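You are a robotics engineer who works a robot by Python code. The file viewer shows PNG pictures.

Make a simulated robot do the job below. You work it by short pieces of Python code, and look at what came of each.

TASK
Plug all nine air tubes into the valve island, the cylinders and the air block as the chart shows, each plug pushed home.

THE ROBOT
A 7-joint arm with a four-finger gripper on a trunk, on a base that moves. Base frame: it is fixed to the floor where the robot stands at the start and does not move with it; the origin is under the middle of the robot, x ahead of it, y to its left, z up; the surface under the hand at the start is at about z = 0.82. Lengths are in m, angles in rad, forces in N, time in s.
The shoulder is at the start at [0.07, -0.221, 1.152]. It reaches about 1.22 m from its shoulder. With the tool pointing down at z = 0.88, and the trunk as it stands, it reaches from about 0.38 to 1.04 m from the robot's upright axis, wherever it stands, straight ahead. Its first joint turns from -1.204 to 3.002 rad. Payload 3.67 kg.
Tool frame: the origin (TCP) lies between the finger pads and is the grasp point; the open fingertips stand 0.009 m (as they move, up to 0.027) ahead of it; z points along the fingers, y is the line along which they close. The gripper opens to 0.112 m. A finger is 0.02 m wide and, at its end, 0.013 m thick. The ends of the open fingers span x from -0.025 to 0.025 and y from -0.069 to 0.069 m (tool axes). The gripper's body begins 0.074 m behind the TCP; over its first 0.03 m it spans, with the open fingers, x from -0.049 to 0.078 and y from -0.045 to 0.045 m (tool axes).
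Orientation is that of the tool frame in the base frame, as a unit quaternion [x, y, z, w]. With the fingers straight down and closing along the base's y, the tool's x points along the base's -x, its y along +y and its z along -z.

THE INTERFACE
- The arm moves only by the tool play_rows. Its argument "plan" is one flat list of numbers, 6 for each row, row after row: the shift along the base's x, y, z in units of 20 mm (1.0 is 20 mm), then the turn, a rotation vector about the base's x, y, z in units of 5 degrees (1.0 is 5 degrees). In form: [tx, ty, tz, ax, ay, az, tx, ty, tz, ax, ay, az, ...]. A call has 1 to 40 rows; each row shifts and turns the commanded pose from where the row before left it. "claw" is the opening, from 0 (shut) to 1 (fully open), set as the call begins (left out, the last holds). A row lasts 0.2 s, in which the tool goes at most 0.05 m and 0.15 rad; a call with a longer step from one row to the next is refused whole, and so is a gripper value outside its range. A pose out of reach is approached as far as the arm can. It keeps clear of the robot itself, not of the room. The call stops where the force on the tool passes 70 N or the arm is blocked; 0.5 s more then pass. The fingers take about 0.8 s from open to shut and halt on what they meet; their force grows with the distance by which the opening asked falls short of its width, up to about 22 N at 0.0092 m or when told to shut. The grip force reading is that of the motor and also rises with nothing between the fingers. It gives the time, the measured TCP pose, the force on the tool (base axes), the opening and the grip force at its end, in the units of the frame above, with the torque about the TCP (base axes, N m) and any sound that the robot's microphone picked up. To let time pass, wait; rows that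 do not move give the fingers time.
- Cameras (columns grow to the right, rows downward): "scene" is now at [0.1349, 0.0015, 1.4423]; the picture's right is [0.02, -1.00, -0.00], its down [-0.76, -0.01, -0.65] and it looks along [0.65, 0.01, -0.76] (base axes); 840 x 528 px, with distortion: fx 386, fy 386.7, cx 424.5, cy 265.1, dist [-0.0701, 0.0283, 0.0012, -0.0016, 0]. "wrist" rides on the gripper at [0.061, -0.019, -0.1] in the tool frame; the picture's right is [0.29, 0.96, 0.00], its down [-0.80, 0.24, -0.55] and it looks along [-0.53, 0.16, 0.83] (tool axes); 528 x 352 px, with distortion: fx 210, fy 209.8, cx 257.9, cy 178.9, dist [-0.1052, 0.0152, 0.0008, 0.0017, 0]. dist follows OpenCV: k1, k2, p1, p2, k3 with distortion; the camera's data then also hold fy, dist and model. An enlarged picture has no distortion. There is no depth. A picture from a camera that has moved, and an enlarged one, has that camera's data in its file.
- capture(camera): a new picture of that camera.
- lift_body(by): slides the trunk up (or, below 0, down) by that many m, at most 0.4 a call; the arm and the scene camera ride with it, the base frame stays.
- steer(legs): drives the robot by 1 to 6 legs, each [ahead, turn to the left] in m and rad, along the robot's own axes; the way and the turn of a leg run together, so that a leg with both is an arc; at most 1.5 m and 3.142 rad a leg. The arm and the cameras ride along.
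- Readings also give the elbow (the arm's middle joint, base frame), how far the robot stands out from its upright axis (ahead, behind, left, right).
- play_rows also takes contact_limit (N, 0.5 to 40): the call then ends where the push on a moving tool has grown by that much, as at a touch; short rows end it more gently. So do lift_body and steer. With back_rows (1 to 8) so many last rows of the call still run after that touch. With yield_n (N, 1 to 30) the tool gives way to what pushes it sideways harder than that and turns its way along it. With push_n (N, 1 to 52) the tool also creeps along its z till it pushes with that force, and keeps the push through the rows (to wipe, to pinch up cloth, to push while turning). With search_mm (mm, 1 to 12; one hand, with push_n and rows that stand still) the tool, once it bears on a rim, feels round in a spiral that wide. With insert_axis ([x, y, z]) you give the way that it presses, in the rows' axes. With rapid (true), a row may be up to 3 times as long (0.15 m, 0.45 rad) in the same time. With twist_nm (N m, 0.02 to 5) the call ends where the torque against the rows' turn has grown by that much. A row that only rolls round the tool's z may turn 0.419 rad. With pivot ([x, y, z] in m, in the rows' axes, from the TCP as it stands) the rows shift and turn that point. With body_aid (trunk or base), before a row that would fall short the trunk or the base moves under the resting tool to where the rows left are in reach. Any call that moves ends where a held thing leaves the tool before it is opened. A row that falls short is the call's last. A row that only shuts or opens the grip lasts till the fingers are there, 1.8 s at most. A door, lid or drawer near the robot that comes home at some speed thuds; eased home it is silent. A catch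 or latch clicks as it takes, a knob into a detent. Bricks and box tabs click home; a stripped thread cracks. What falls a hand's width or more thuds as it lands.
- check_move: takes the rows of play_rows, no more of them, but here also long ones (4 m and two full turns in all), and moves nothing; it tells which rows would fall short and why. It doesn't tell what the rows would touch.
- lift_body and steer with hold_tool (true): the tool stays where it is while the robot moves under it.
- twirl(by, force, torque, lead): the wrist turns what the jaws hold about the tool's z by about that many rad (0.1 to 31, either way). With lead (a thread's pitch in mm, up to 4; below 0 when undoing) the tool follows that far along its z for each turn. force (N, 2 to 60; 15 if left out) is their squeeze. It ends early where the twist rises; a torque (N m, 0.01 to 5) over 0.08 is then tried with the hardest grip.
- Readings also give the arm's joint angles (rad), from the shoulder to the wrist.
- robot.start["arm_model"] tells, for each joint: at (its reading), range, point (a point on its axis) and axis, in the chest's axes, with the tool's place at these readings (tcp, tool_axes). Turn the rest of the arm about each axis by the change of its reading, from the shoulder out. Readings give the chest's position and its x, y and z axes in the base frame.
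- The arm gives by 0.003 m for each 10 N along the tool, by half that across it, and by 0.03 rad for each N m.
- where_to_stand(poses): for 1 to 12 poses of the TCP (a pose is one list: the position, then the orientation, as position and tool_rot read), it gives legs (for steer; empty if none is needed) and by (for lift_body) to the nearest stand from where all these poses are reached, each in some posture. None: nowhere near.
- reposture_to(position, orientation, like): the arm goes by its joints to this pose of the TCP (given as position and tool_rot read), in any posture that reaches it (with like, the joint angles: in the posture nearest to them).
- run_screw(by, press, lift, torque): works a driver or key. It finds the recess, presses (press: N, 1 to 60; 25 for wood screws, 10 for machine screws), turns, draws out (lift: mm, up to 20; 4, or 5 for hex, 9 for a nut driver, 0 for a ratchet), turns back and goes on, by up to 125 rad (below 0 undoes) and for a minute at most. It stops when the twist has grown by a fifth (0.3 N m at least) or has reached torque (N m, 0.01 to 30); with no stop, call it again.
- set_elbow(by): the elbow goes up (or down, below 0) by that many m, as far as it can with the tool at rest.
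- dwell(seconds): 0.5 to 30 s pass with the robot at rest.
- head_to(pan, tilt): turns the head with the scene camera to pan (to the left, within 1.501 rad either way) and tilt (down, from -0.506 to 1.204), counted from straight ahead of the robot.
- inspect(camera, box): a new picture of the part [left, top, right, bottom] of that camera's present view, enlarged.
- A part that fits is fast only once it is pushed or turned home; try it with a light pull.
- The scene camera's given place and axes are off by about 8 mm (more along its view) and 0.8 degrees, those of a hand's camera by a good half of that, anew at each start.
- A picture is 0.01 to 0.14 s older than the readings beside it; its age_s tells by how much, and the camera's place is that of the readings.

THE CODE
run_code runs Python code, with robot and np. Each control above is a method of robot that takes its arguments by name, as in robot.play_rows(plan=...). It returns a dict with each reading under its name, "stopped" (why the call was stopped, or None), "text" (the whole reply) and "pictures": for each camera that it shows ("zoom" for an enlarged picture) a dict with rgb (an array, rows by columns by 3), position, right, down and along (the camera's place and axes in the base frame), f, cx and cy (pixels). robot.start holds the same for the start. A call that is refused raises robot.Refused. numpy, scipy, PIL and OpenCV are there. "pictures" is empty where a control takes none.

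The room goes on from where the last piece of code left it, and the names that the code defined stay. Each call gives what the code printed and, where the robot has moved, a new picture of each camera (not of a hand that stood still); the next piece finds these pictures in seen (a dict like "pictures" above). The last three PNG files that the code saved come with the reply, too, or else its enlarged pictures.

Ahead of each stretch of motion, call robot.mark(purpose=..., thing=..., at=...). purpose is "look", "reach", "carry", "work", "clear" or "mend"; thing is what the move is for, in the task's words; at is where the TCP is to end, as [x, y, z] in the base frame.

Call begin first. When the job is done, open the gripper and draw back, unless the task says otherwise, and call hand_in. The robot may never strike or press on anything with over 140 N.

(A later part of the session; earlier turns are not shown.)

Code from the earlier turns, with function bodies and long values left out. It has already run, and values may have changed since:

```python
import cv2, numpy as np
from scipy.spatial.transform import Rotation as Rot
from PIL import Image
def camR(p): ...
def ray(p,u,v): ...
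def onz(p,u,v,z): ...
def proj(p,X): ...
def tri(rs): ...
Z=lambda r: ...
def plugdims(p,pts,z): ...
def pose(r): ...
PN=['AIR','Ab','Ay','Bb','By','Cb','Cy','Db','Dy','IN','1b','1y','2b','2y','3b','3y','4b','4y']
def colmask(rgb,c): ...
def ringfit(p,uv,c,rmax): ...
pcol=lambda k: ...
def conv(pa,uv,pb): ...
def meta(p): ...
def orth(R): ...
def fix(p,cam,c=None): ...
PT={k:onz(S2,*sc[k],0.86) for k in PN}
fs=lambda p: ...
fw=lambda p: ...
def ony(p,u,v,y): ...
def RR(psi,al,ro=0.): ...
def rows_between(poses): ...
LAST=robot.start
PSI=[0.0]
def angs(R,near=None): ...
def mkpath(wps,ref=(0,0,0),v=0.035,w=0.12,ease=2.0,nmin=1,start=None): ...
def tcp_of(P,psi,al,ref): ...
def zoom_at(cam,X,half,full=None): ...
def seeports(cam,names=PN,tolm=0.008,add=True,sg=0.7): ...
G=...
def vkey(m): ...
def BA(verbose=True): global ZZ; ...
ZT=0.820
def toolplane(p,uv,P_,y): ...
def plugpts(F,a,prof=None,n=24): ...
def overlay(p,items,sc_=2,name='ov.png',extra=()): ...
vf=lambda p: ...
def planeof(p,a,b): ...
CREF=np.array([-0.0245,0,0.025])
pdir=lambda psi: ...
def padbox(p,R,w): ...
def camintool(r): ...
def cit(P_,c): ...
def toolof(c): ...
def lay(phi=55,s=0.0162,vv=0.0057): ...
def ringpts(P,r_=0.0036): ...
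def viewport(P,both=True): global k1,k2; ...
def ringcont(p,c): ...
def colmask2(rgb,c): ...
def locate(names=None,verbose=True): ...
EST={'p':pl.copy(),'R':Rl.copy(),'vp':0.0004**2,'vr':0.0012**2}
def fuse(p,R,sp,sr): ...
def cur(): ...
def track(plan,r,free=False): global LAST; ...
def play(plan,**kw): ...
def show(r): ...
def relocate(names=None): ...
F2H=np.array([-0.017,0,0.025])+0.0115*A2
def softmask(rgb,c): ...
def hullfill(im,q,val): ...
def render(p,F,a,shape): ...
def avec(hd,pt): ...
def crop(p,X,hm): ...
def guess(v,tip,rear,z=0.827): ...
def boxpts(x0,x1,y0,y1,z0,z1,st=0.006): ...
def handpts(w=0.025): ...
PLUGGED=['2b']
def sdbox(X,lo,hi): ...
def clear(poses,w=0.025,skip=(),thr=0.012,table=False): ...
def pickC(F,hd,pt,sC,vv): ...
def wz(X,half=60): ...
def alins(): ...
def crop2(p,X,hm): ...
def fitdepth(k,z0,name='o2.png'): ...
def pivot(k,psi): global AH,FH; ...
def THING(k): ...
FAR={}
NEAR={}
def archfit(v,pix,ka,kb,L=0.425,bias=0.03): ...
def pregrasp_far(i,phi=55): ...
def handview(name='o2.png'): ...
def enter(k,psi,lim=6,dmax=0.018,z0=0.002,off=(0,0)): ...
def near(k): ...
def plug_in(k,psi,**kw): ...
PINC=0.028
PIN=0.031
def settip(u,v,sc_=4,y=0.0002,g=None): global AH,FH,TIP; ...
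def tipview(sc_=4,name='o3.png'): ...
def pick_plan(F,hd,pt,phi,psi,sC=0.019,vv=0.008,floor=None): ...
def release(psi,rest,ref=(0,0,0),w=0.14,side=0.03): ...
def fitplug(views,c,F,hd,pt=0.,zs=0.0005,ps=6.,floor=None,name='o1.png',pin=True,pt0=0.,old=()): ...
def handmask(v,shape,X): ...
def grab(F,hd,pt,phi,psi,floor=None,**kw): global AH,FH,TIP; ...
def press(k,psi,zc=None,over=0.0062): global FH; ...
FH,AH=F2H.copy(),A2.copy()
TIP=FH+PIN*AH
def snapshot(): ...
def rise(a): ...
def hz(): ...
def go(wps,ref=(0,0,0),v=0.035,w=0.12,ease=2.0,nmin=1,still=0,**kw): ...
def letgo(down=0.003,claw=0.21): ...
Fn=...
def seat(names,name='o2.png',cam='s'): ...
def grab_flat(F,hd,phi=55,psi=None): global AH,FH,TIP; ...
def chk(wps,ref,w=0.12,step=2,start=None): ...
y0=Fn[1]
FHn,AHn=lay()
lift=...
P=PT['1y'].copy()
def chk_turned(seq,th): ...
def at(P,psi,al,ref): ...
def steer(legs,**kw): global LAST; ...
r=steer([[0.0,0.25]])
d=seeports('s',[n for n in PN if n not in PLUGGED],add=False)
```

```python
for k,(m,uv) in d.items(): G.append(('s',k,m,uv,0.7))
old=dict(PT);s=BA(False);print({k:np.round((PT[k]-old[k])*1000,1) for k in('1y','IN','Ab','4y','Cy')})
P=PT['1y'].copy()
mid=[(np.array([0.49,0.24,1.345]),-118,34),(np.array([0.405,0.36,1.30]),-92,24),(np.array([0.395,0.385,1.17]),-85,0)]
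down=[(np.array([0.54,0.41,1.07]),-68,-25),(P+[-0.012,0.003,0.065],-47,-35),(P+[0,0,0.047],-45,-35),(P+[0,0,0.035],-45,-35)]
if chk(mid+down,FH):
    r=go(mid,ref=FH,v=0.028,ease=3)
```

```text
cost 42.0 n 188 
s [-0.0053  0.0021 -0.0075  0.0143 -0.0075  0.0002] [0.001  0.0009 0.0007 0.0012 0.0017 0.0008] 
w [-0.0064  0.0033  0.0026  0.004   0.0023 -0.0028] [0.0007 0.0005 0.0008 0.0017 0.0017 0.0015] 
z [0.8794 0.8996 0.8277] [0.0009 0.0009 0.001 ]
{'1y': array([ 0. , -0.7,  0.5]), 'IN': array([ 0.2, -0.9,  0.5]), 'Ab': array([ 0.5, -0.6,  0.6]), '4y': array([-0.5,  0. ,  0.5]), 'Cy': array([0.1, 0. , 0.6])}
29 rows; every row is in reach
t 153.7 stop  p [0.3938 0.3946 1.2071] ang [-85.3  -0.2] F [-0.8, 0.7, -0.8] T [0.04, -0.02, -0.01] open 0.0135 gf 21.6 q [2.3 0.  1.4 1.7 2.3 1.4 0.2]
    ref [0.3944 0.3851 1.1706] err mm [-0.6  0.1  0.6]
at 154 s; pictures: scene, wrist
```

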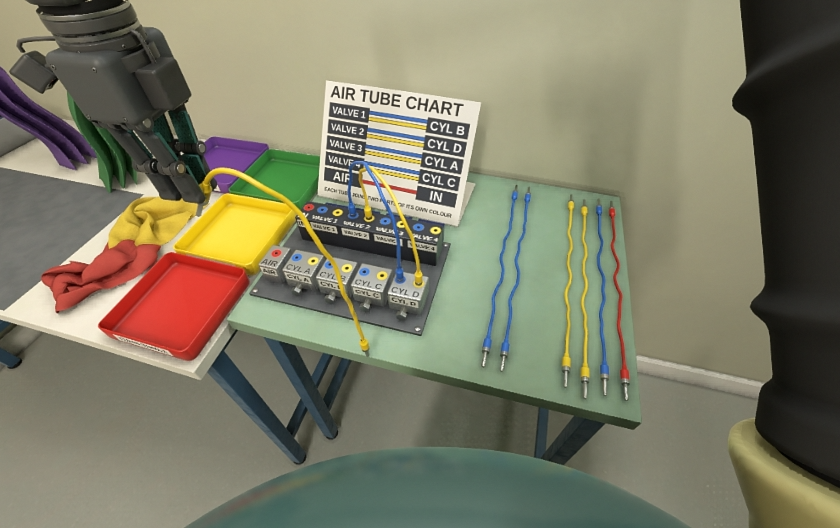

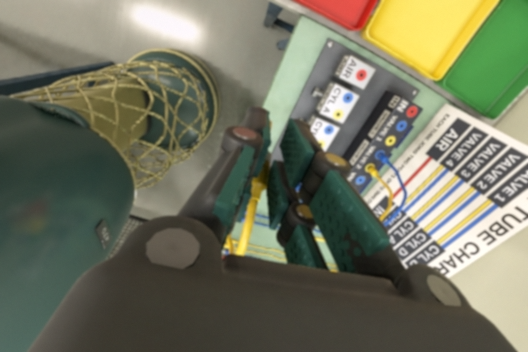

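```python
k2=fs(Z(robot.inspect(camera='scene',box=[300,290,440,378])));Image.fromarray(k2['rgb']).save('o1.png')
q=tipview(2)
```

```text
pred [201. 241.] radius px 28.5
at 154 s; pictures: o1.png, o3.png
```

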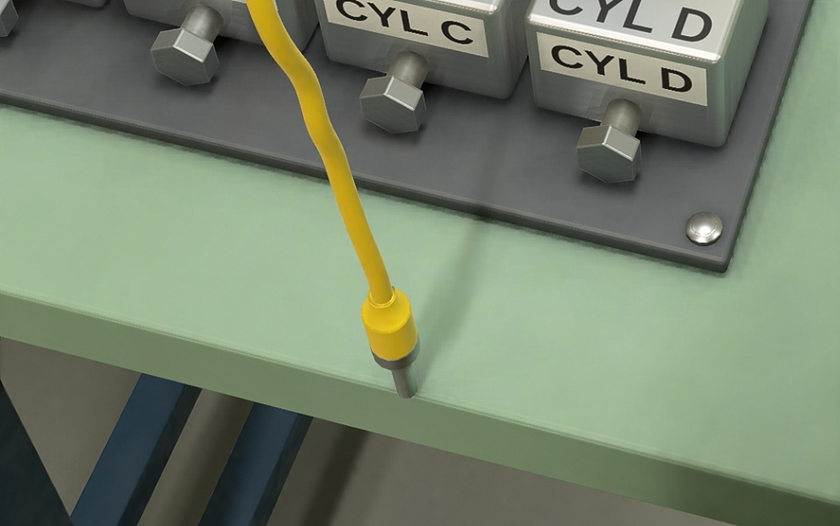

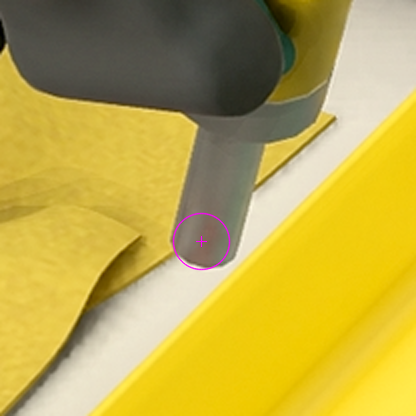

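```python
settip(204,236,2,y=-0.0002);al=alins();ps_=-45
wps=[(np.array([0.54,0.405,1.045]),-68,-25),(P+[-0.015,0.003,0.036],-47,al),(P+[0,0,0.018],ps_,al),(P+[0,0,0.004],ps_,al)]
print(clear(mkpath(wps,TIP)[0],0.014))
r=go(wps,ref=TIP);p,R=relocate(near('1y'));q=tipview();handview()
```

```text
grip-to-tip 0.0449 moved [-0.8  0.  -0.8]
FH [-0.0101 -0.0002  0.0357] alpha -34.8 pin depth free mm 18.8 tip-port [-303.5    7.4  246.4]
{}
t 157.1 stop  p [0.6742 0.4142 0.9561] ang [-45.  -34.6] F [0.5, -0.1, -0.6] T [0.01, -0.04, -0.02] open 0.0135 gf 22.0 q [ 2.  -0.3  1.   1.3  1.8  1.5 -0.7]
    ref [0.6942 0.3939 0.9015] err mm [-2.4 -0.7 -2.1]
rings ['IN', '1b', '3b', '3y'] corr mm [ 1.9 -0.3  1.5] mrad [-0.1  0.8  2.6] r 10.57 rms 0.22
pred [251. 288.] radius px 32.7
at 157 s; pictures: scene, wrist, o3.png, o2.png
```

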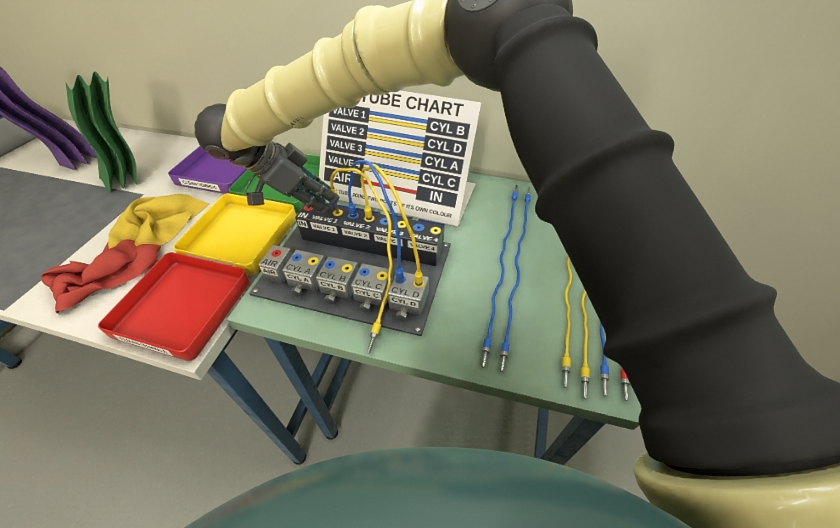

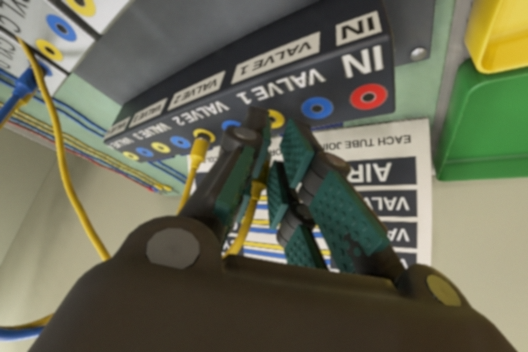

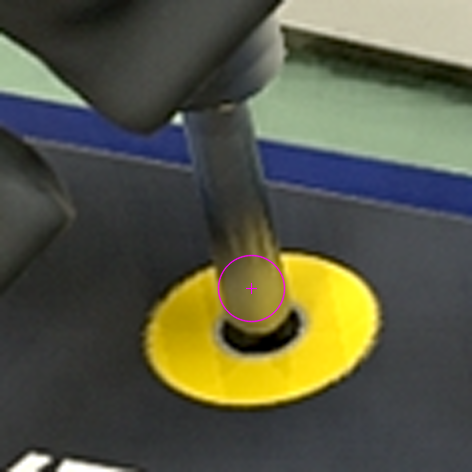

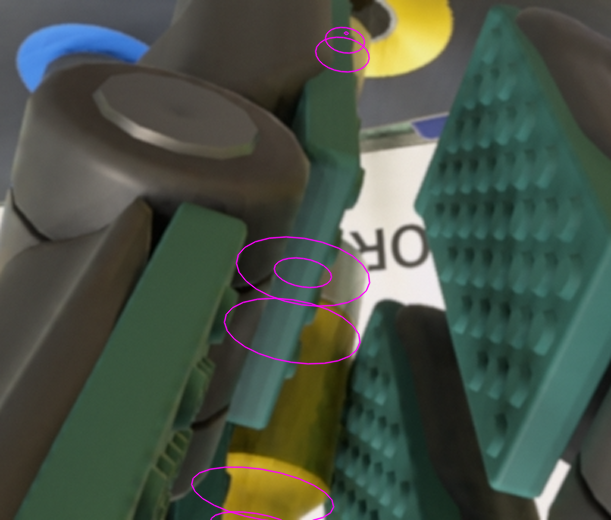

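```python
settip(254,302,y=-0.0006)
def handview(name='o2.png'):
    p,R=cur();X=p+R@(FH+0.016*AH);v=crop2(wz(X,55),X,0.032);overlay(v,[(p+R@FH,R@AH)],sc_=480/v['rgb'].shape[0],name=name,extra=[ringpts(P),ringpts(P,0.0106)])
handview()
```

```text
grip-to-tip 0.0473 moved [ 0.8 -0.4  1. ]
FH [-0.0094 -0.0006  0.0368] alpha -34.9 pin depth free mm 20.1 tip-port [-1.5 -0.9  1.6]
at 157 s; pictures: o2.png
```

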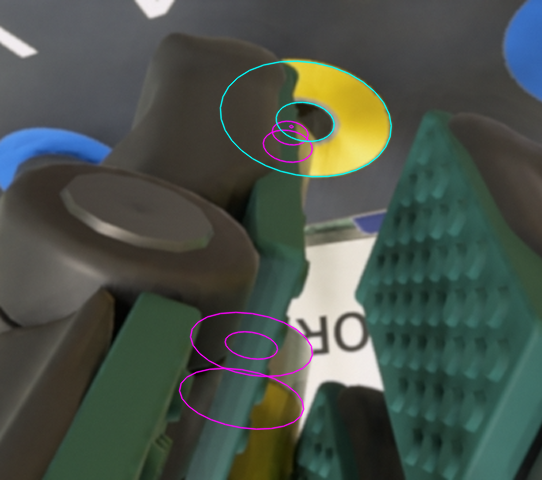

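```python
def enter(k,psi,lim=7,dmax=0.0125,off=(0,0)):
    P=PT[k]+[off[0],off[1],0];al=alins();free=(TIP-np.array([0.0245,0,0.0265]))@AH;dep=min(free-0.002,dmax)
    robot.mark(purpose='work',thing=THING(k),at=tcp_of(P,psi,-10,F2H))
    p,R=cur();h=(p+R@TIP-P)[2];R1=RR(psi,al);h1=max(min(h,0.0025),0.0012);n=int(np.ceil((h1+dep)/0.004))
    a=(P+[0,0,h1]-R1@TIP,R1);ps=[(p,R)]
    if np.linalg.norm((p+R@TIP-P)[:2])>0.003 or Rot.from_matrix(R1@R.T).magnitude()>0.05: ps=mkpath([(P+[0,0,h1],psi,al)],TIP,v=0.005,w=0.06,ease=1)[0]
    ps+=[a]+[(P+[0,0,h1-(h1+dep)*(j/n)**1.25]-R1@TIP,R1) for j in range(1,n+1)]
    r=play(rows_between(ps),contact_limit=lim)
    p,R=relocate(near(k));e=p+R@TIP-PT[k];print('tip vs port',np.round(e*1000,1));return -e[2]
def press(k,psi,zc=None,over=0.0066):
    global FH
    P=PT[k];p,R=cur()
    if zc is not None: FH=R.T@(np.r_[(p+R@FH)[:2],P[2]+zc]-p)
    r=play([0.]*6,claw=0.0)
    r=go([(P+[0,0,-over],psi,-10)],ref=FH,v=0.005,ease=1,still=2,contact_limit=25)
    snap='snap' in r['text'];fz=r['mean force'][2] if 'mean force' in r else r['force'][2]
    if not r['stopped'] and (not snap or fz<14):
        r=play([0,0,-0.002/0.02,0,0,0]*2+[0.]*12,contact_limit=14);snap=snap or 'snap' in r['text'];fz=r['mean force'][2] if 'mean force' in r else r['force'][2]
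    p,R=cur();h0=(p+R@FH-P)[2]
    if not snap: print('NO SNAP; collar',h0);return False
    up=max(fz,0)*0.00045+0.0027
    r=play([0,0,up/2/0.02,0,0,0]*2+[0.]*12);f2=r['mean force'][2]
    if f2>-1.5: r=play([0,0,0.002/0.02,0,0,0]+[0.]*12);f2=r['mean force'][2]
    p,R=cur();h1_=(p+R@FH-P)[2];print('push N',fz,'pull N',f2,'collar mm',round(h0*1000,1),round(h1_*1000,1))
    if f2>-1.5: return False
    robot.mark(purpose='clear',thing=THING(k).replace('into','in'),at=[float(x) for x in np.round(p+0.03*pdir(psi)+[0,0,0.045],3)])
    r=letgo(down=-f2*0.0004)
    p,R=relocate(near(k));z,sc=fitdepth(k,0.0)
    ok=z<0.0035 and sc<-0.4 and r['opening']>0.02
    if ok and k not in PLUGGED: PLUGGED.append(k)
    return ok
ok=plug_in('1y',ps_);print(ok)
k2=fs(zoom_at('s',np.array([0.44,0.24,0.835]),70));Image.fromarray(k2['rgb']).save('o1.png')
```

```text
t 158.5 stop  p [0.6768 0.4155 0.9432] ang [-45.  -34.9] F [-2.7, -1.7, 2.1] T [-0.07, 0.12, -0.09] open 0.0135 gf 21.9 q [ 2.  -0.3  1.   1.3  1.8  1.5 -0.7]
rings ['IN', '1b', '3b', '3y'] corr mm [ 0.4 -0.3  1.2] mrad [0.6 0.6 3.1] r 10.54 rms 0.23
tip vs port [  0.    0.2 -10.7]
t 159.9 stop  p [0.6816 0.4094 0.9517] ang [-45.  -10.1] F [1.0, -0.2, 0.4] T [0.0, 0.05, -0.01] open 0.018 gf 0.1 q [ 1.9 -0.1  1.1  1.3  1.9  1.4 -0.8]
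    ref [0.6966 0.3945 0.9356] err mm [ 0.1 -0.1 -0.3]
plug collar above port mm 22.0 score -0.72 expected 19.3
t 160.5 stop  p [0.6818 0.4093 0.9516] ang [-45.  -10.1] F [0.4, -0.6, -0.3] T [0.02, 0.02, -0.03] open 0.0134 gf 21.7 q [ 1.9 -0.1  1.1  1.3  1.9  1.4 -0.8]
    mean force: [-0.26, -0.29, -0.1]
t 162.5 stop  p [0.682  0.4106 0.9303] ang [-45.2 -10.8] F [1.4, 0.0, 15.9] T [-0.27, -0.24, 0.07] open 0.0134 gf 21.9 q [ 1.9 -0.1  1.1  1.3  1.9  1.3 -0.8]
    mean force: [1.72, -0.31, 15.95] | heard: snap
    ref [0.6971 0.3953 0.9005] err mm [0.6 0.7 7.5]
t 163.7 stop  p [0.6822 0.4098 0.9307] ang [-45.1  -9.9] F [-1.6, 0.5, -0.5] T [0.06, 0.07, -0.06] open 0.0134 gf 21.9 q [ 1.9 -0.1  1.1  1.3  1.9  1.3 -0.8]
    mean force: [-1.26, 1.82, -0.11]
t 164.3 stop  p [0.6823 0.4098 0.9317] ang [-45.   -9.8] F [-0.1, 2.3, -1.8] T [0.21, 0.03, 0.04] open 0.0134 gf 21.7 q [ 1.9 -0.1  1.1  1.3  1.9  1.3 -0.8]
    mean force: [0.17, 3.59, -1.71]
push N 15.95 pull N -1.71 collar mm 0.9 1.8
t 165.5 stop  p [0.6824 0.41   0.9316] ang [-45.   -9.8] F [0.1, -1.0, -0.2] T [0.01, 0.03, -0.01] open 0.0239 gf 0.1 q [ 1.9 -0.1  1.1  1.3  1.9  1.3 -0.8]
    mean force: [-0.08, 0.12, 0.03]
rings ['IN', 'By', '3b', '3y'] corr mm [-0.2 -0.3  0.6] mrad [-0.2 -2.5 -1.3] r 10.52 rms 0.16
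plug collar above port mm 1.0 score -0.85 expected 0.0
True
at 166 s; pictures: scene, wrist, o2.png, o1.png
```

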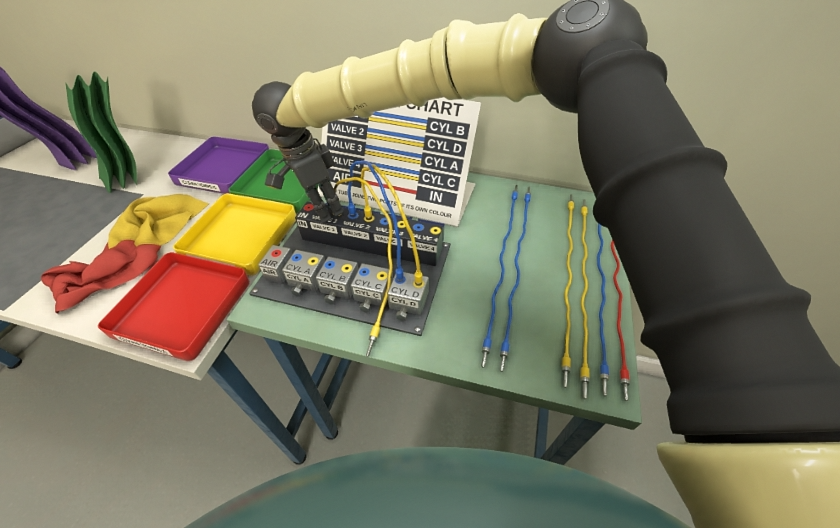

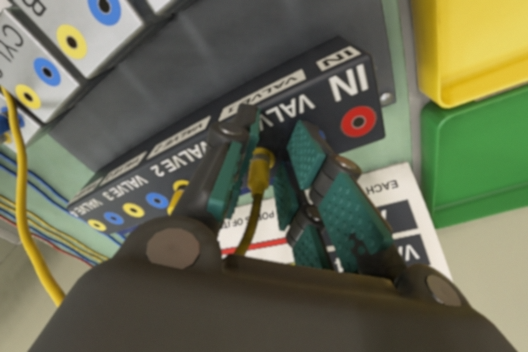

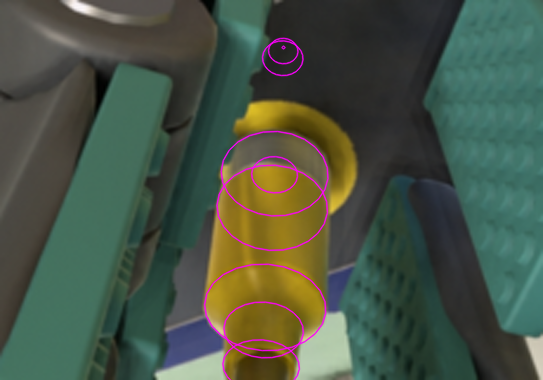

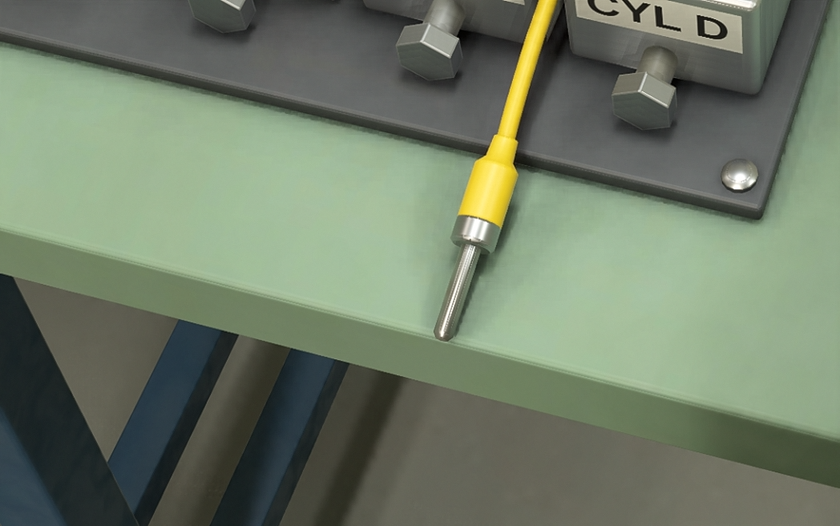

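```python
Fg,hd=guess(k2,(443,338),(505,140),0.832);Fn,hd,pt=fitplug([k2],'y',Fg,hd,18,ps=30,zs=0.0007,pt0=18,name='o3.png');kold=k2
psi=hd+180+8;phi=32
Ct,vv_,_,_=pick_plan(Fn,hd,pt,phi,psi)
wps=release(ps_,[(np.array([0.56,0.41,0.985]),-22,0),(np.array([0.465,0.30,0.93]),psi-8,20),(Ct+0.012*vv_+[0,0,0.016],psi,phi)],CREF)
ps,_=mkpath(wps+[(Ct,psi,phi)],CREF);print(clear(ps[2:],thr=0.025))
if chk(wps+[(Ct,psi,phi)],CREF):
    robot.mark(purpose='reach',thing='second plug of yellow tube from valve 1',at=tcp_of(Ct,psi,phi,CREF))
    r=go(wps,ref=CREF)
    k1=wz(Fn);k2=fs(zoom_at('s',Fn,70));Fn,hd,pt=fitplug([k2,k1],'y',Fn,hd,pt,ps=30,zs=0.001,pt0=pt)
```

```text
len 0.07174613096184793
plug F [0.4516 0.2301 0.8329] heading -182.4 pitch 21.8 cost -344
{('finger', '1y'): (0.0091, 0), ('finger', 'nuts'): (0.0034, 14), ('finger', 'plate'): (0.0113, 14), ('link', 'nuts'): (0.0062, 14), ('body', 'Db'): (0.0046, 14), ('link', 'cyl'): (0.02, 14)}
17 rows; every row is in reach
t 169.2 stop  p [0.4589 0.2286 0.8968] ang [ 5.5 31.7] F [0.6, 0.0, -0.7] T [-0.04, 0.0, -0.01] open 0.0239 gf 0.0 q [ 1.6  0.4  1.4  1.9  2.1  1.3 -1.6]
    ref [0.4666 0.2293 0.8627] err mm [-1.2  0.   3. ]
plug F [0.4523 0.23   0.8308] heading -180.4 pitch 18.3 cost -539
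at 169 s; pictures: scene, wrist, o3.png, o1.png
```

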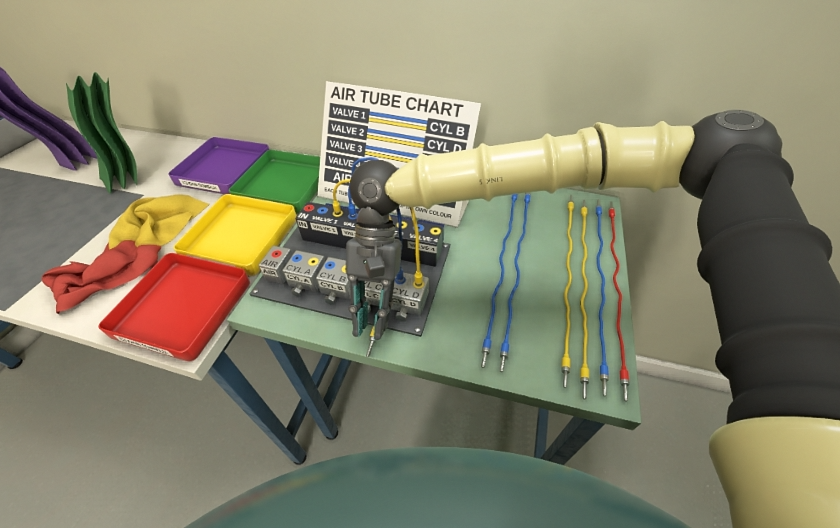

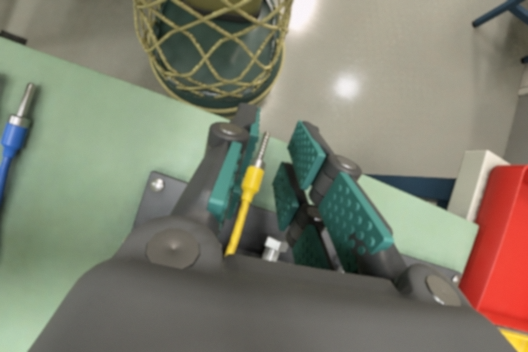

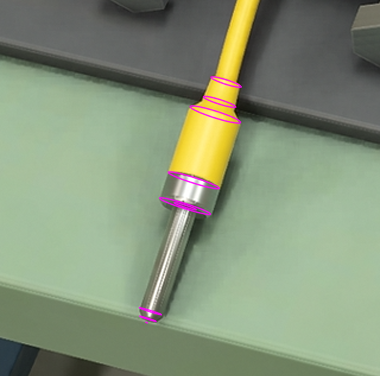

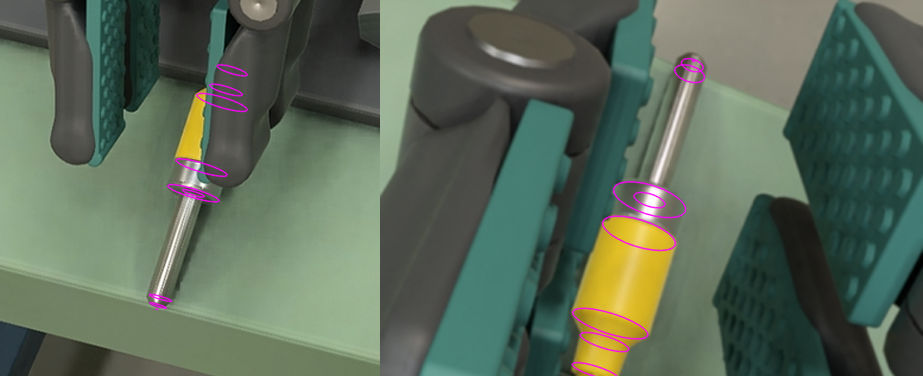

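```python
phi,psi=27,13
Ct,vv_,_,_=pick_plan(Fn,hd,pt,phi,psi);cl=clear([at(Ct,psi,phi,CREF)],thr=0.03);print(cl)
def to_cyl(k,psi_pick,phi_pick,ps_,via=(),hover=0.0045,first=None):
    global P,q
    P=PT[k].copy();p,R=cur();T0=p+R@TIP;al=alins()
    robot.mark(purpose='carry',thing=THING(k),at=tcp_of(P+[0,0,hover],ps_,al,TIP))
    wps=[(T0+np.array(first if first is not None else [0,0,0.035]),psi_pick,phi_pick-7)]+list(via)+[(P+[-0.028,0,0.028],ps_,al+2),(P+[-0.002,0,0.018],ps_,al),(P+[0,0,hover],ps_,al)]
    print('alpha',al,clear(mkpath(wps,TIP)[0][2:],0.014))
    if not chk(wps,TIP): return
    r=go(wps,ref=TIP);p,R=relocate(near(k));q=tipview();handview()
if cl.get(('body','Db'),(1,))[0]>0.014 and grab(Fn,hd,pt,phi,psi):
    ps_=-18;to_cyl('By',psi,phi,ps_,via=[(np.array([0.465,0.285,0.895]),-5,-15)],first=[-0.005,0.002,0.03])
```

```text
{('finger', 'nuts'): (0.002, 0), ('finger', 'plate'): (0.0064, 0), ('link', 'cyl'): (0.0203, 0), ('link', 'nuts'): (0.0048, 0), ('body', 'Db'): (0.0161, 0)}
t 171.0 stop  p [0.4632 0.2279 0.8616] ang [13.1 27. ] F [-0.4, 0.4, 0.2] T [-0.02, -0.01, 0.01] open 0.0239 gf 0.0 q [ 1.6  0.3  1.3  1.9  2.   1.3 -1.7]
    ref [0.4734 0.2303 0.8282] err mm [ 0.6 -0.5 -1. ]
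FH [-0.0046  0.0002  0.0322] alpha -44.63655233975698
t 171.6 stop  p [0.4634 0.2277 0.8613] ang [13.1 27.1] F [-0.3, 0.5, 0.2] T [0.0, 0.02, 0.01] open 0.0142 gf 22.0 q [ 1.6  0.3  1.3  1.9  2.   1.3 -1.7]
    mean force: [-0.29, -0.06, -0.44]
alpha -44.63655233975698 {}
16 rows; every row is in reach
t 175.0 stop  p [0.5421 0.3305 0.9353] ang [-18.1 -44.9] F [-0.3, -0.4, 6.5] T [-0.02, -0.14, 0.01] open 0.0138 gf 21.5 q [ 2.1 -0.2  1.1  1.9  1.4  1.5 -0.6]
    ref [0.5671 0.3228 0.8847] err mm [0.5 1.8 0.8]
rings ['Bb', 'Ay', 'Cb', 'Ab', 'Cy', 'AIR'] corr mm [ 1.2 -0.   1. ] mrad [-0.6 -0.   1.8] r 10.46 rms 0.21
pred [284. 320.] radius px 36.6
at 175 s; pictures: scene, wrist, o3.png, o2.png
```

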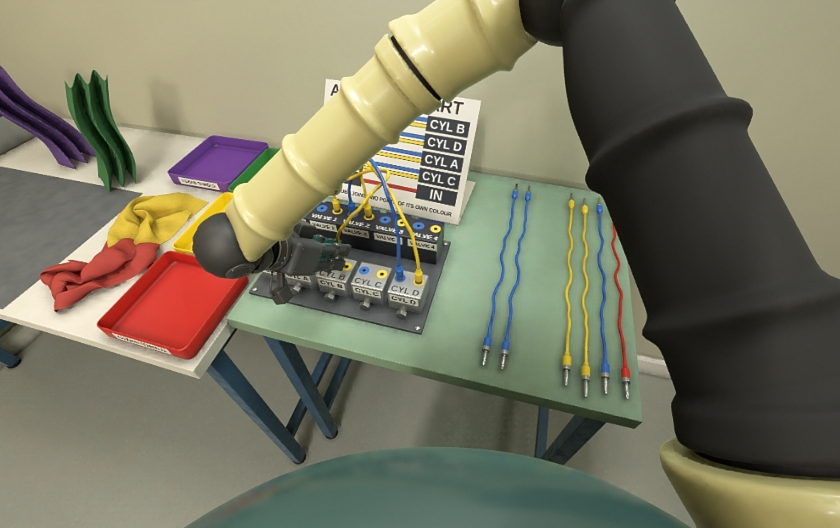

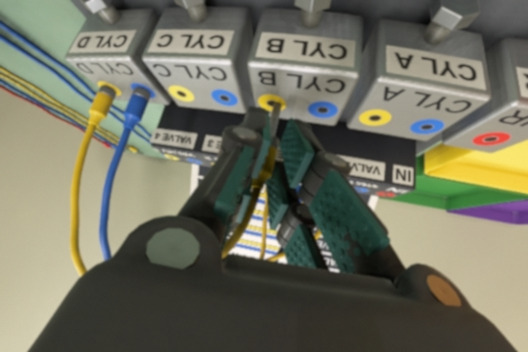

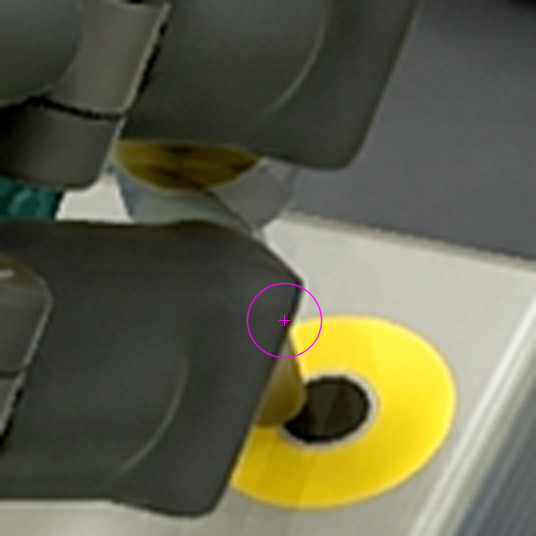

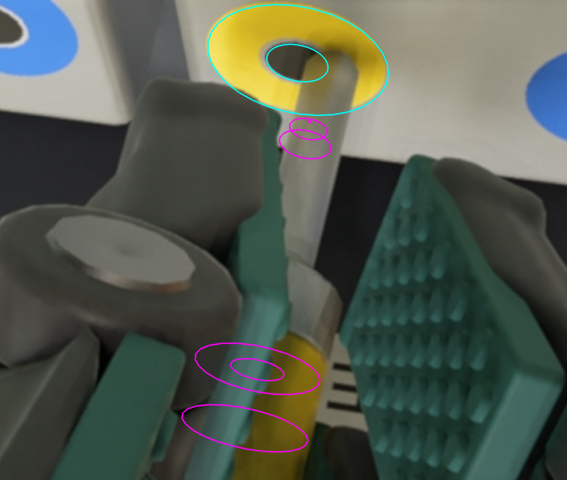

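```python
def tip2(uvs,uvw,sc_s=4,sc_w=None):
    """tip centre from the scene crop q and the last wrist crop"""
    X,e=tri([ray(q,(uvs[0]+.5)/sc_s-.5,(uvs[1]+.5)/sc_s-.5),ray(WV[0],(uvw[0]+.5)/WV[1]-.5,(uvw[1]+.5)/WV[1]-.5)]);p,R=cur();print('tip centre',R.T@(X-p),'vs port',np.round((X-P)*1000,1),'miss mm',round(e[0]*2000,1));return R.T@(X-p)
def handview(name='o2.png'):
    global WV
    p,R=cur();X=p+R@(FH+0.012*AH);v=crop2(wz(X,55),X,0.034);sc_=480/v['rgb'].shape[0];WV=(v,sc_);overlay(v,[(p+R@FH,R@AH)],sc_=sc_,name=name,extra=[ringpts(P),ringpts(P,0.0106)])
p,R=cur();X=p+R@(FH+0.016*AH);v=crop2(wz(X,55),X,0.032);WV=(v,480/v['rgb'].shape[0])
t=tip2((267,390),(328,78))
FH=t-PINC*AH;TIP=FH+PIN*AH;p,R=cur();e=(P-(p+R@t))
r=play([0,0,0.005/0.02,0,0,0,e[0]/0.02,e[1]/0.02,0.002/0.02,0,0,0]+[0.]*12)
p,R=relocate(near('By'));q=tipview();handview()
```

```text
tip centre [0.022  0.001  0.0552] vs port [-1.   4.2  2.4] miss mm 0.6
t 175.9 stop  p [0.5438 0.3268 0.9429] ang [-18.1 -44.8] F [0.3, -0.4, -0.5] T [0.03, -0.02, -0.02] open 0.0138 gf 22.2 q [ 2.1 -0.1  1.1  1.9  1.4  1.5 -0.6]
    mean force: [-0.08, -0.45, -0.72]
rings ['Bb', 'Cb', 'Ay', 'Cy', 'Ab', 'AIR'] corr mm [0.3 0.8 1. ] mrad [-0.6 -0.5  0.6] r 10.4 rms 0.19
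pred [282. 320.] radius px 36.7
at 176 s; pictures: scene, wrist, o3.png, o2.png
```

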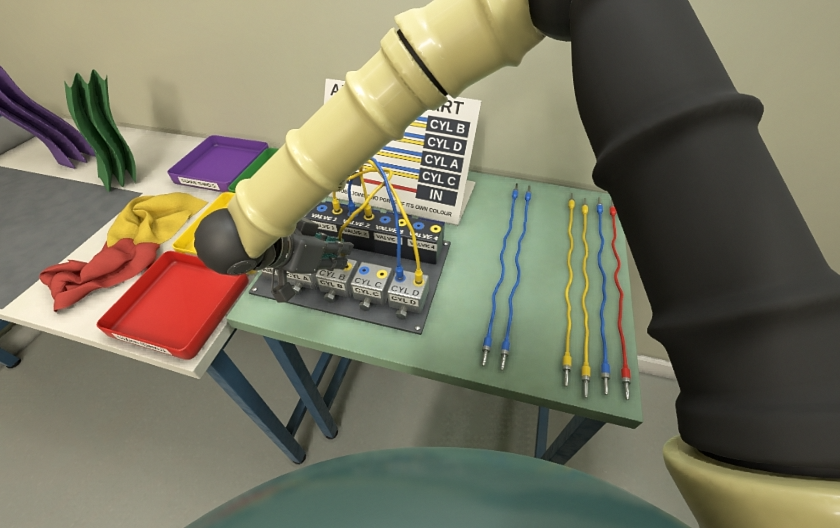

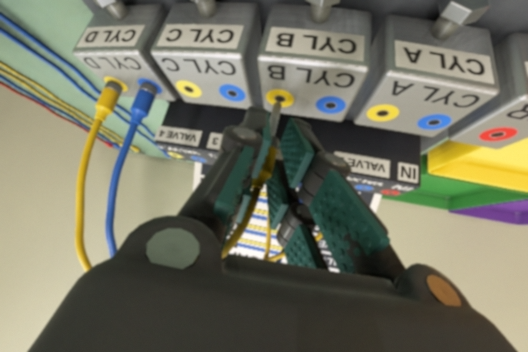

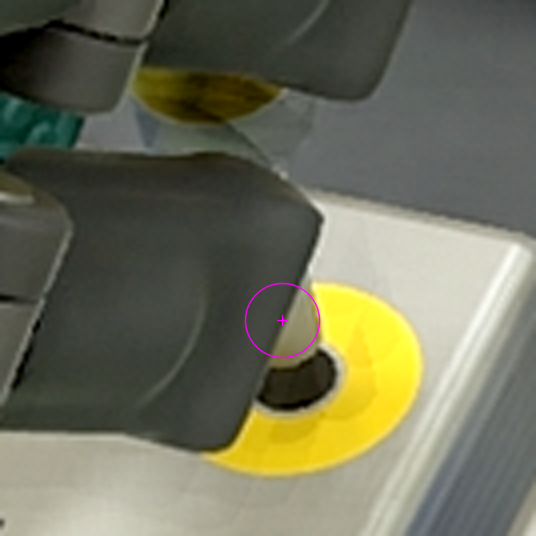

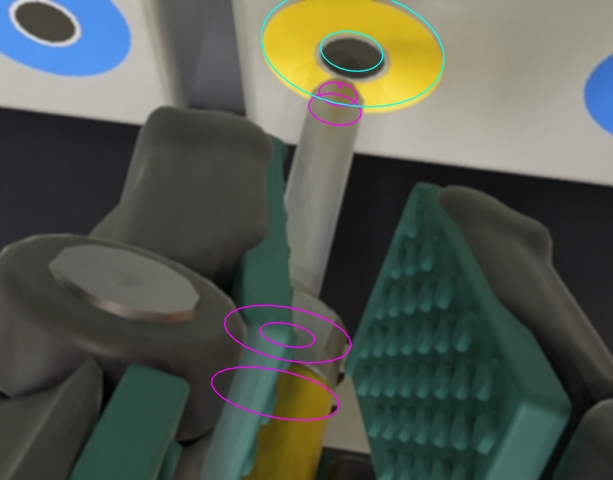

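```python
t=tip2((286,329),(336,106));FH=t-PINC*AH;TIP=FH+PIN*AH
ok=plug_in('By',ps_);print(ok)
```

```text
tip centre [0.0224 0.0009 0.0559] vs port [-0.2 -0.6  7.1] miss mm 0.6
t 177.6 stop stopped in row 5: the force on the tool changed by as much as was aske p [0.5439 0.3274 0.9267] ang [-18.  -44.6] F [2.2, 1.8, -2.0] T [0.09, 0.02, 0.06] open 0.0138 gf 22.0 q [ 2.1 -0.2  1.   1.9  1.4  1.5 -0.6]
rings ['Bb', 'Cb', 'Ay', 'Cy', 'Ab', 'AIR'] corr mm [ 0.1 -1.   0.2] mrad [ 0.5  0.1 -0.2] r 10.42 rms 0.2
tip vs port [  0.2  -0.2 -11.1]
t 179.4 stop  p [0.546  0.3267 0.9321] ang [-17.9 -10. ] F [-0.2, 0.4, 0.2] T [-0.01, 0.01, -0.01] open 0.018 gf 0.2 q [ 1.9  0.1  1.2  1.8  1.7  1.3 -0.9]
    ref [0.5661 0.3202 0.9159] err mm [-0.5 -0.8  0.6]
plug collar above port mm 19.0 score -0.83 expected 18.9
t 179.9 stop  p [0.5456 0.3266 0.9325] ang [-17.8  -9.9] F [-0.3, 1.1, -0.4] T [0.11, 0.04, 0.03] open 0.014 gf 21.9 q [ 1.9  0.1  1.2  1.8  1.7  1.3 -0.9]
    mean force: [0.18, 0.75, 0.06]
t 181.9 stop  p [0.5464 0.3277 0.9134] ang [-17.9 -10.2] F [-0.7, 1.1, 13.4] T [-0.05, -0.24, -0.02] open 0.0135 gf 21.6 q [ 1.9  0.1  1.2  1.8  1.7  1.3 -0.9]
    mean force: [-0.44, 0.1, 13.89] | heard: snap
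    ref [0.5666 0.3211 0.8799] err mm [-0.1  0.1  7.1]
t 182.9 stop  p [0.5464 0.328  0.9133] ang [-17.9 -10.4] F [-0.4, 1.5, 20.0] T [-0.07, -0.37, -0.01] open 0.0135 gf 21.7 q [ 1.9  0.1  1.2  1.8  1.7  1.3 -0.9]
    mean force: [-0.41, 1.81, 20.94]
t 183.8 stop  p [0.5469 0.328  0.9138] ang [-17.8 -10.3] F [1.6, 1.5, -1.3] T [0.13, 0.01, 0.04] open 0.0135 gf 21.7 q [ 1.9  0.1  1.2  1.8  1.7  1.3 -0.9]
    mean force: [2.51, 1.37, -0.44]
t 184.5 stop  p [0.5468 0.3277 0.9145] ang [-17.8 -10.1] F [3.0, 1.7, -3.8] T [0.15, 0.09, 0.03] open 0.0135 gf 21.7 q [ 1.9  0.1  1.2  1.8  1.7  1.3 -0.9]
    mean force: [1.91, 1.72, -3.21]
push N 20.94 pull N -3.21 collar mm 0.4 1.4
t 185.4 stop  p [0.5466 0.3273 0.9139] ang [-17.9 -10. ] F [-0.4, 0.8, 0.5] T [-0.02, -0.03, 0.0] open 0.0236 gf 0.0 q [ 1.9  0.1  1.2  1.8  1.7  1.3 -0.9]
    mean force: [-0.32, -0.46, 0.21]
rings ['Ay', 'Cy', 'Ab', 'AIR'] corr mm [-1.2 -0.   2. ] mrad [0.2 0.  0.3] r 10.45 rms 0.14
plug collar above port mm 1.5 score -0.87 expected 0.0
True
at 185 s; pictures: scene, wrist, o2.png
```

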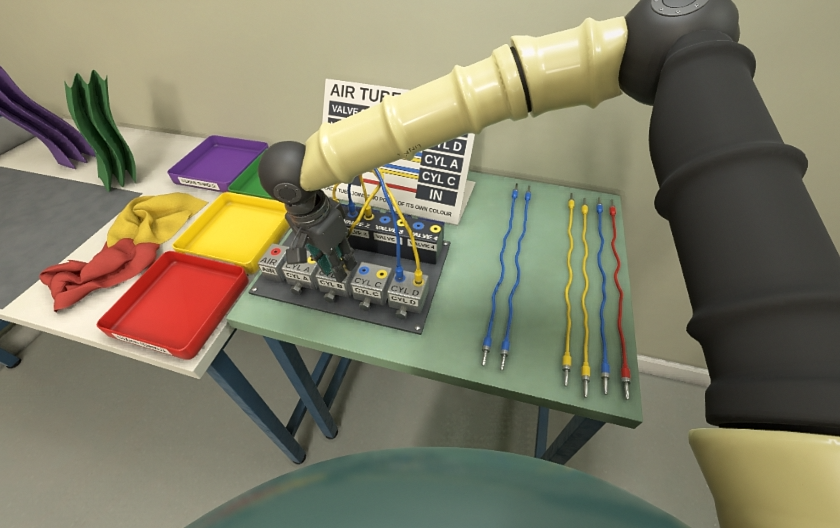

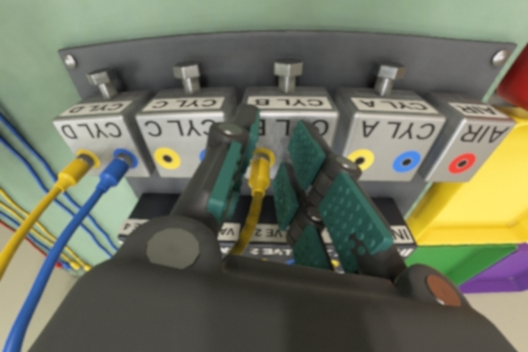

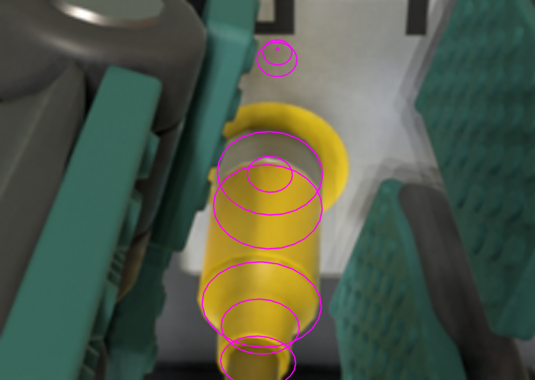

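```python
import inspect as _i
def press(k,psi,zc=None,over=0.0078):
    global FH
    P=PT[k];p,R=cur()
    if zc is not None: FH=R.T@(np.r_[(p+R@FH)[:2],P[2]+zc]-p)
    r=play([0.]*6,claw=0.0)
    r=go([(P+[0,0,-over],psi,-10)],ref=FH,v=0.005,ease=1,still=2,contact_limit=25)
    snap='snap' in r['text'];fz=r['mean force'][2] if 'mean force' in r else r['force'][2]
    if not r['stopped'] and (not snap or fz<13):
        r=play([0,0,-0.002/0.02,0,0,0]*2+[0.]*12,contact_limit=14);snap=snap or 'snap' in r['text'];fz=r['mean force'][2] if 'mean force' in r else r['force'][2]
    p,R=cur();h0=(p+R@FH-P)[2]
    if not snap: print('NO SNAP; collar',h0);return False
    up=max(fz,0)*0.0005+0.0036
    r=play([0,0,up/2/0.02,0,0,0]*2+[0.]*12);f2=r['mean force'][2]
    if f2>-1.5: r=play([0,0,0.002/0.02,0,0,0]+[0.]*12);f2=r['mean force'][2]
    p,R=cur();h1_=(p+R@FH-P)[2];print('push N',fz,'pull N',f2,'collar mm',round(h0*1000,1),round(h1_*1000,1))
    if f2>-1.5: return False
    robot.mark(purpose='clear',thing=THING(k).replace('into','in'),at=[float(x) for x in np.round(p+0.03*pdir(psi)+[0,0,0.045],3)])
    r=letgo(down=-f2*0.0004)
    p,R=relocate(near(k));z,sc=fitdepth(k,0.0)
    ok=z<0.003 and sc<-0.4 and r['opening']>0.02
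    if ok and k not in PLUGGED: PLUGGED.append(k)
    return ok
def show(r):
    p,R=cur();print('t',r['time_s'],(r['stopped'] or '')[:50],'p',p,'ang',np.round(angs(R),1),'F',r.get('mean force',r['force']),'open',r['opening'],'q',np.round(r['joint angles'],1),*[l for l in r['text'].split('\n') if not any(l.startswith(k) for k in('time_s','position','tool_rot','force:','mean force','wrist_torque','opening','grasp_force','joint angles','elbow','trunk','robot x','stands','chest','head pan','joints allow','stopped in'))])
i=2;Ct=NEAR[i]+[0.0165,0.0008,0];Ct[2]=ZT
wps=release(ps_,[(np.array([0.46,0.24,0.975]),-10,8),(np.array([0.465,0.075,0.92]),0,42),(Ct+[0.005,0,0.024],0,55)],CREF)
ps,_=mkpath(wps+[(Ct,0,55)],CREF);print(clear(ps[2:],thr=0.03))
if chk(wps+[(Ct,0,55)],CREF):
    robot.mark(purpose='reach',thing='near plug of blue tube for valve 1',at=tcp_of(Ct,0,55,CREF))
    r=go(wps,ref=CREF)
    k1=wz(NEAR[i]);Fn,hd,pt=fitplug([k1],'b',NEAR[i],180,0,ps=1,zs=0.0003,pin=False);print((Fn-NEAR[i])*1000)
    seat(['1y','By'])
```

```text
{('finger', 'By'): (0.0112, 0), ('link', 'table'): (0.0234, 15)}
18 rows; every row is in reach
t 189.1  p [0.513  0.0246 0.8781] ang [-0.  54.7] F [0.3, 0.7, -0.8] open 0.0236 q [ 1.5  0.8  1.4  1.9  2.4  1.6 -1.8]
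    ref [0.5068 0.0245 0.8437] err mm [ 0.3 -0.2 -0.3]
plug F [0.4848 0.0232 0.8269] heading 180.1 pitch 0.5 cost -383
[-0.166  -0.7279  0.0021]
{'1y': np.float64(1.25), 'By': np.float64(1.25)}
at 189 s; pictures: scene, wrist, o1.png, o2.png
```

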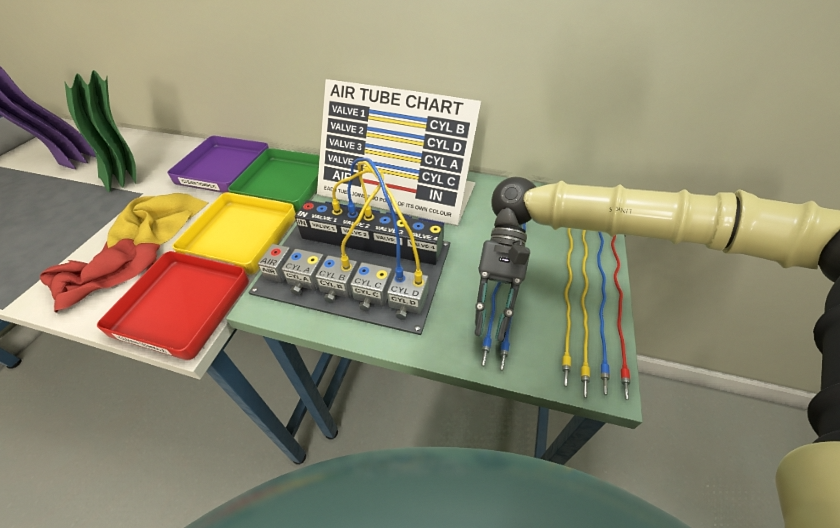

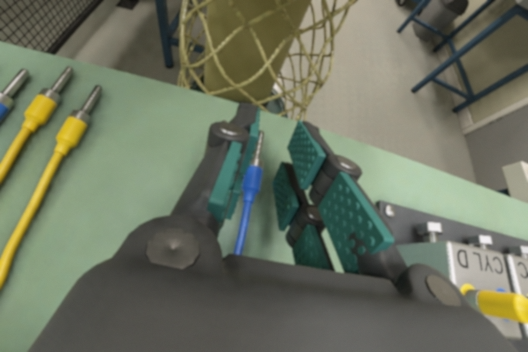

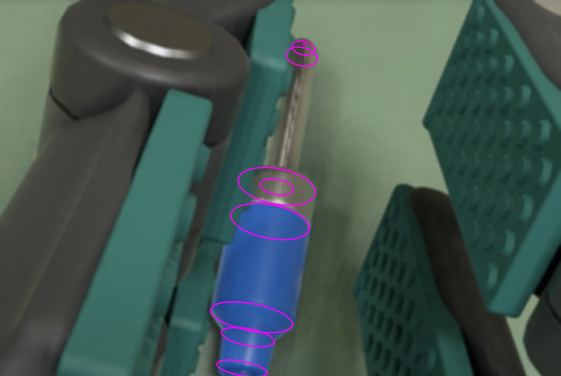

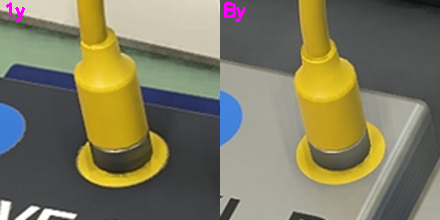

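```python
P=PT['1b'].copy();FHn,AHn=lay()
lift=[(Fn+[0,0.002,0.04],0,55),(np.array([0.48,0.045,1.0]),-5,52),(np.array([0.46,0.09,1.2]),-25,42),(np.array([0.42,0.18,1.35]),-60,30),(np.array([0.37,0.42,1.33]),-83,20),(np.array([0.355,0.46,1.17]),-85,0)]
down=[(np.array([0.53,0.45,1.07]),-62,-25),(P+[-0.012,0.003,0.065],-42,-35),(P+[0,0,0.047],-40,-35),(P+[0,0,0.015],-40,-35)]
if chk(lift+down,FHn,start=(Fn-RR(0,55)@FHn,RR(0,55))) and grab_flat(Fn+[0,0.0012,0],180):
    robot.mark(purpose='carry',thing=THING('1b'),at=tcp_of(P+[0,0,0.004],-40,-35,TIP))
    r=go(lift,ref=FH,v=0.03,ease=3);q=tipview(2)
```

```text
45 rows; every row is in reach
t 191.1 stopped in row 7: the force on the tool changed by p [0.509  0.0235 0.8559] ang [ 0. 55.] F [-0.2, 0.5, 0.7] open 0.0236 q [ 1.4  0.8  1.4  1.9  2.3  1.6 -1.8]
    ref [0.5026 0.0235 0.8215] err mm [ 0.4 -1.   4.6]
C [0.5026 0.0235 0.8215] FH [-0.0096 -0.0002  0.0363]
t 191.6  p [0.5091 0.0236 0.8558] ang [-0.  55.1] F [0.04, 0.15, 1.14] open 0.0136 q [ 1.4  0.8  1.4  1.9  2.3  1.6 -1.8]
t 199.4  p [0.3555 0.4695 1.2059] ang [-84.8   0. ] F [0.2, 0.4, 0.5] open 0.0136 q [ 2.4 -0.2  1.3  1.6  2.5  1.3  0.1]
    ref [0.3561 0.4599 1.1696] err mm [ 1.1 -0.1 -0.4]
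pred [212. 246.] radius px 28.9
at 200 s; pictures: scene, wrist, o3.png
```

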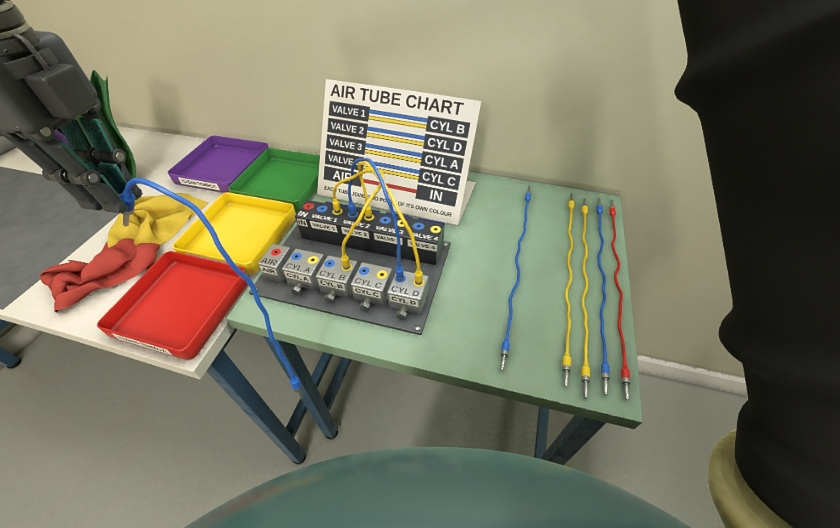

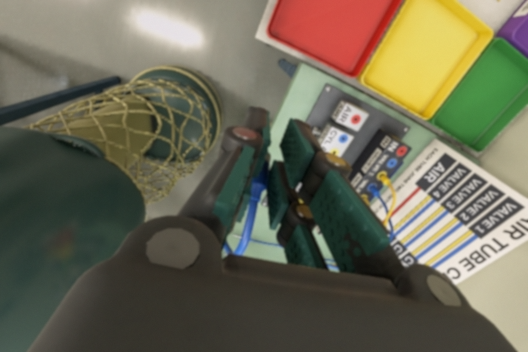

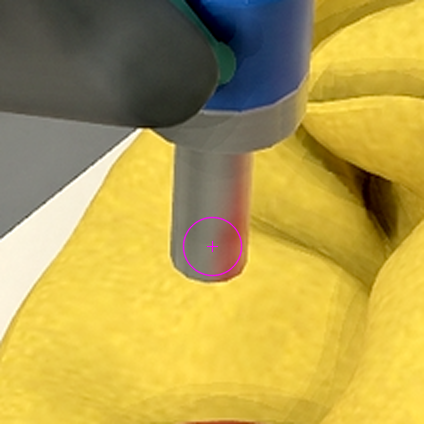

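```python
settip(209,246,2,y=-0.0004);al=alins();ps_=-40
wps=[(np.array([0.42,0.46,1.085]),-75,-12),(np.array([0.55,0.45,1.02]),-58,-28),(P+[-0.015,0.003,0.036],-42,al),(P+[0,0,0.018],ps_,al),(P+[0,0,0.005],ps_,al)]
print(clear(mkpath(wps,TIP)[0],0.014))
r=go(wps,ref=TIP,v=0.03);p,R=relocate(near('1b'));q=tipview();handview()
```

```text
grip-to-tip 0.0459 moved [ 0.1 -0.2 -0.1]
FH [-0.0096 -0.0004  0.0362] alpha -35.2 pin depth free mm 19.3 tip-port [-342.4   46.1  244.8]
{}
t 206.2  p [0.6743 0.4515 0.9596] ang [-40.1 -35.2] F [0.3, -0.6, -0.2] open 0.0136 q [ 2.  -0.3  1.   1.2  1.7  1.5 -0.8]
    ref [0.6961 0.4327 0.9046] err mm [-0.5  1.2  0. ]
rings ['IN', '3b'] corr mm [0.  0.2 1.7] mrad [ 0.5  0.2 -0.2] r 10.47 rms 0.2
pred [254. 292.] radius px 32.4
at 206 s; pictures: scene, wrist, o3.png, o2.png
```

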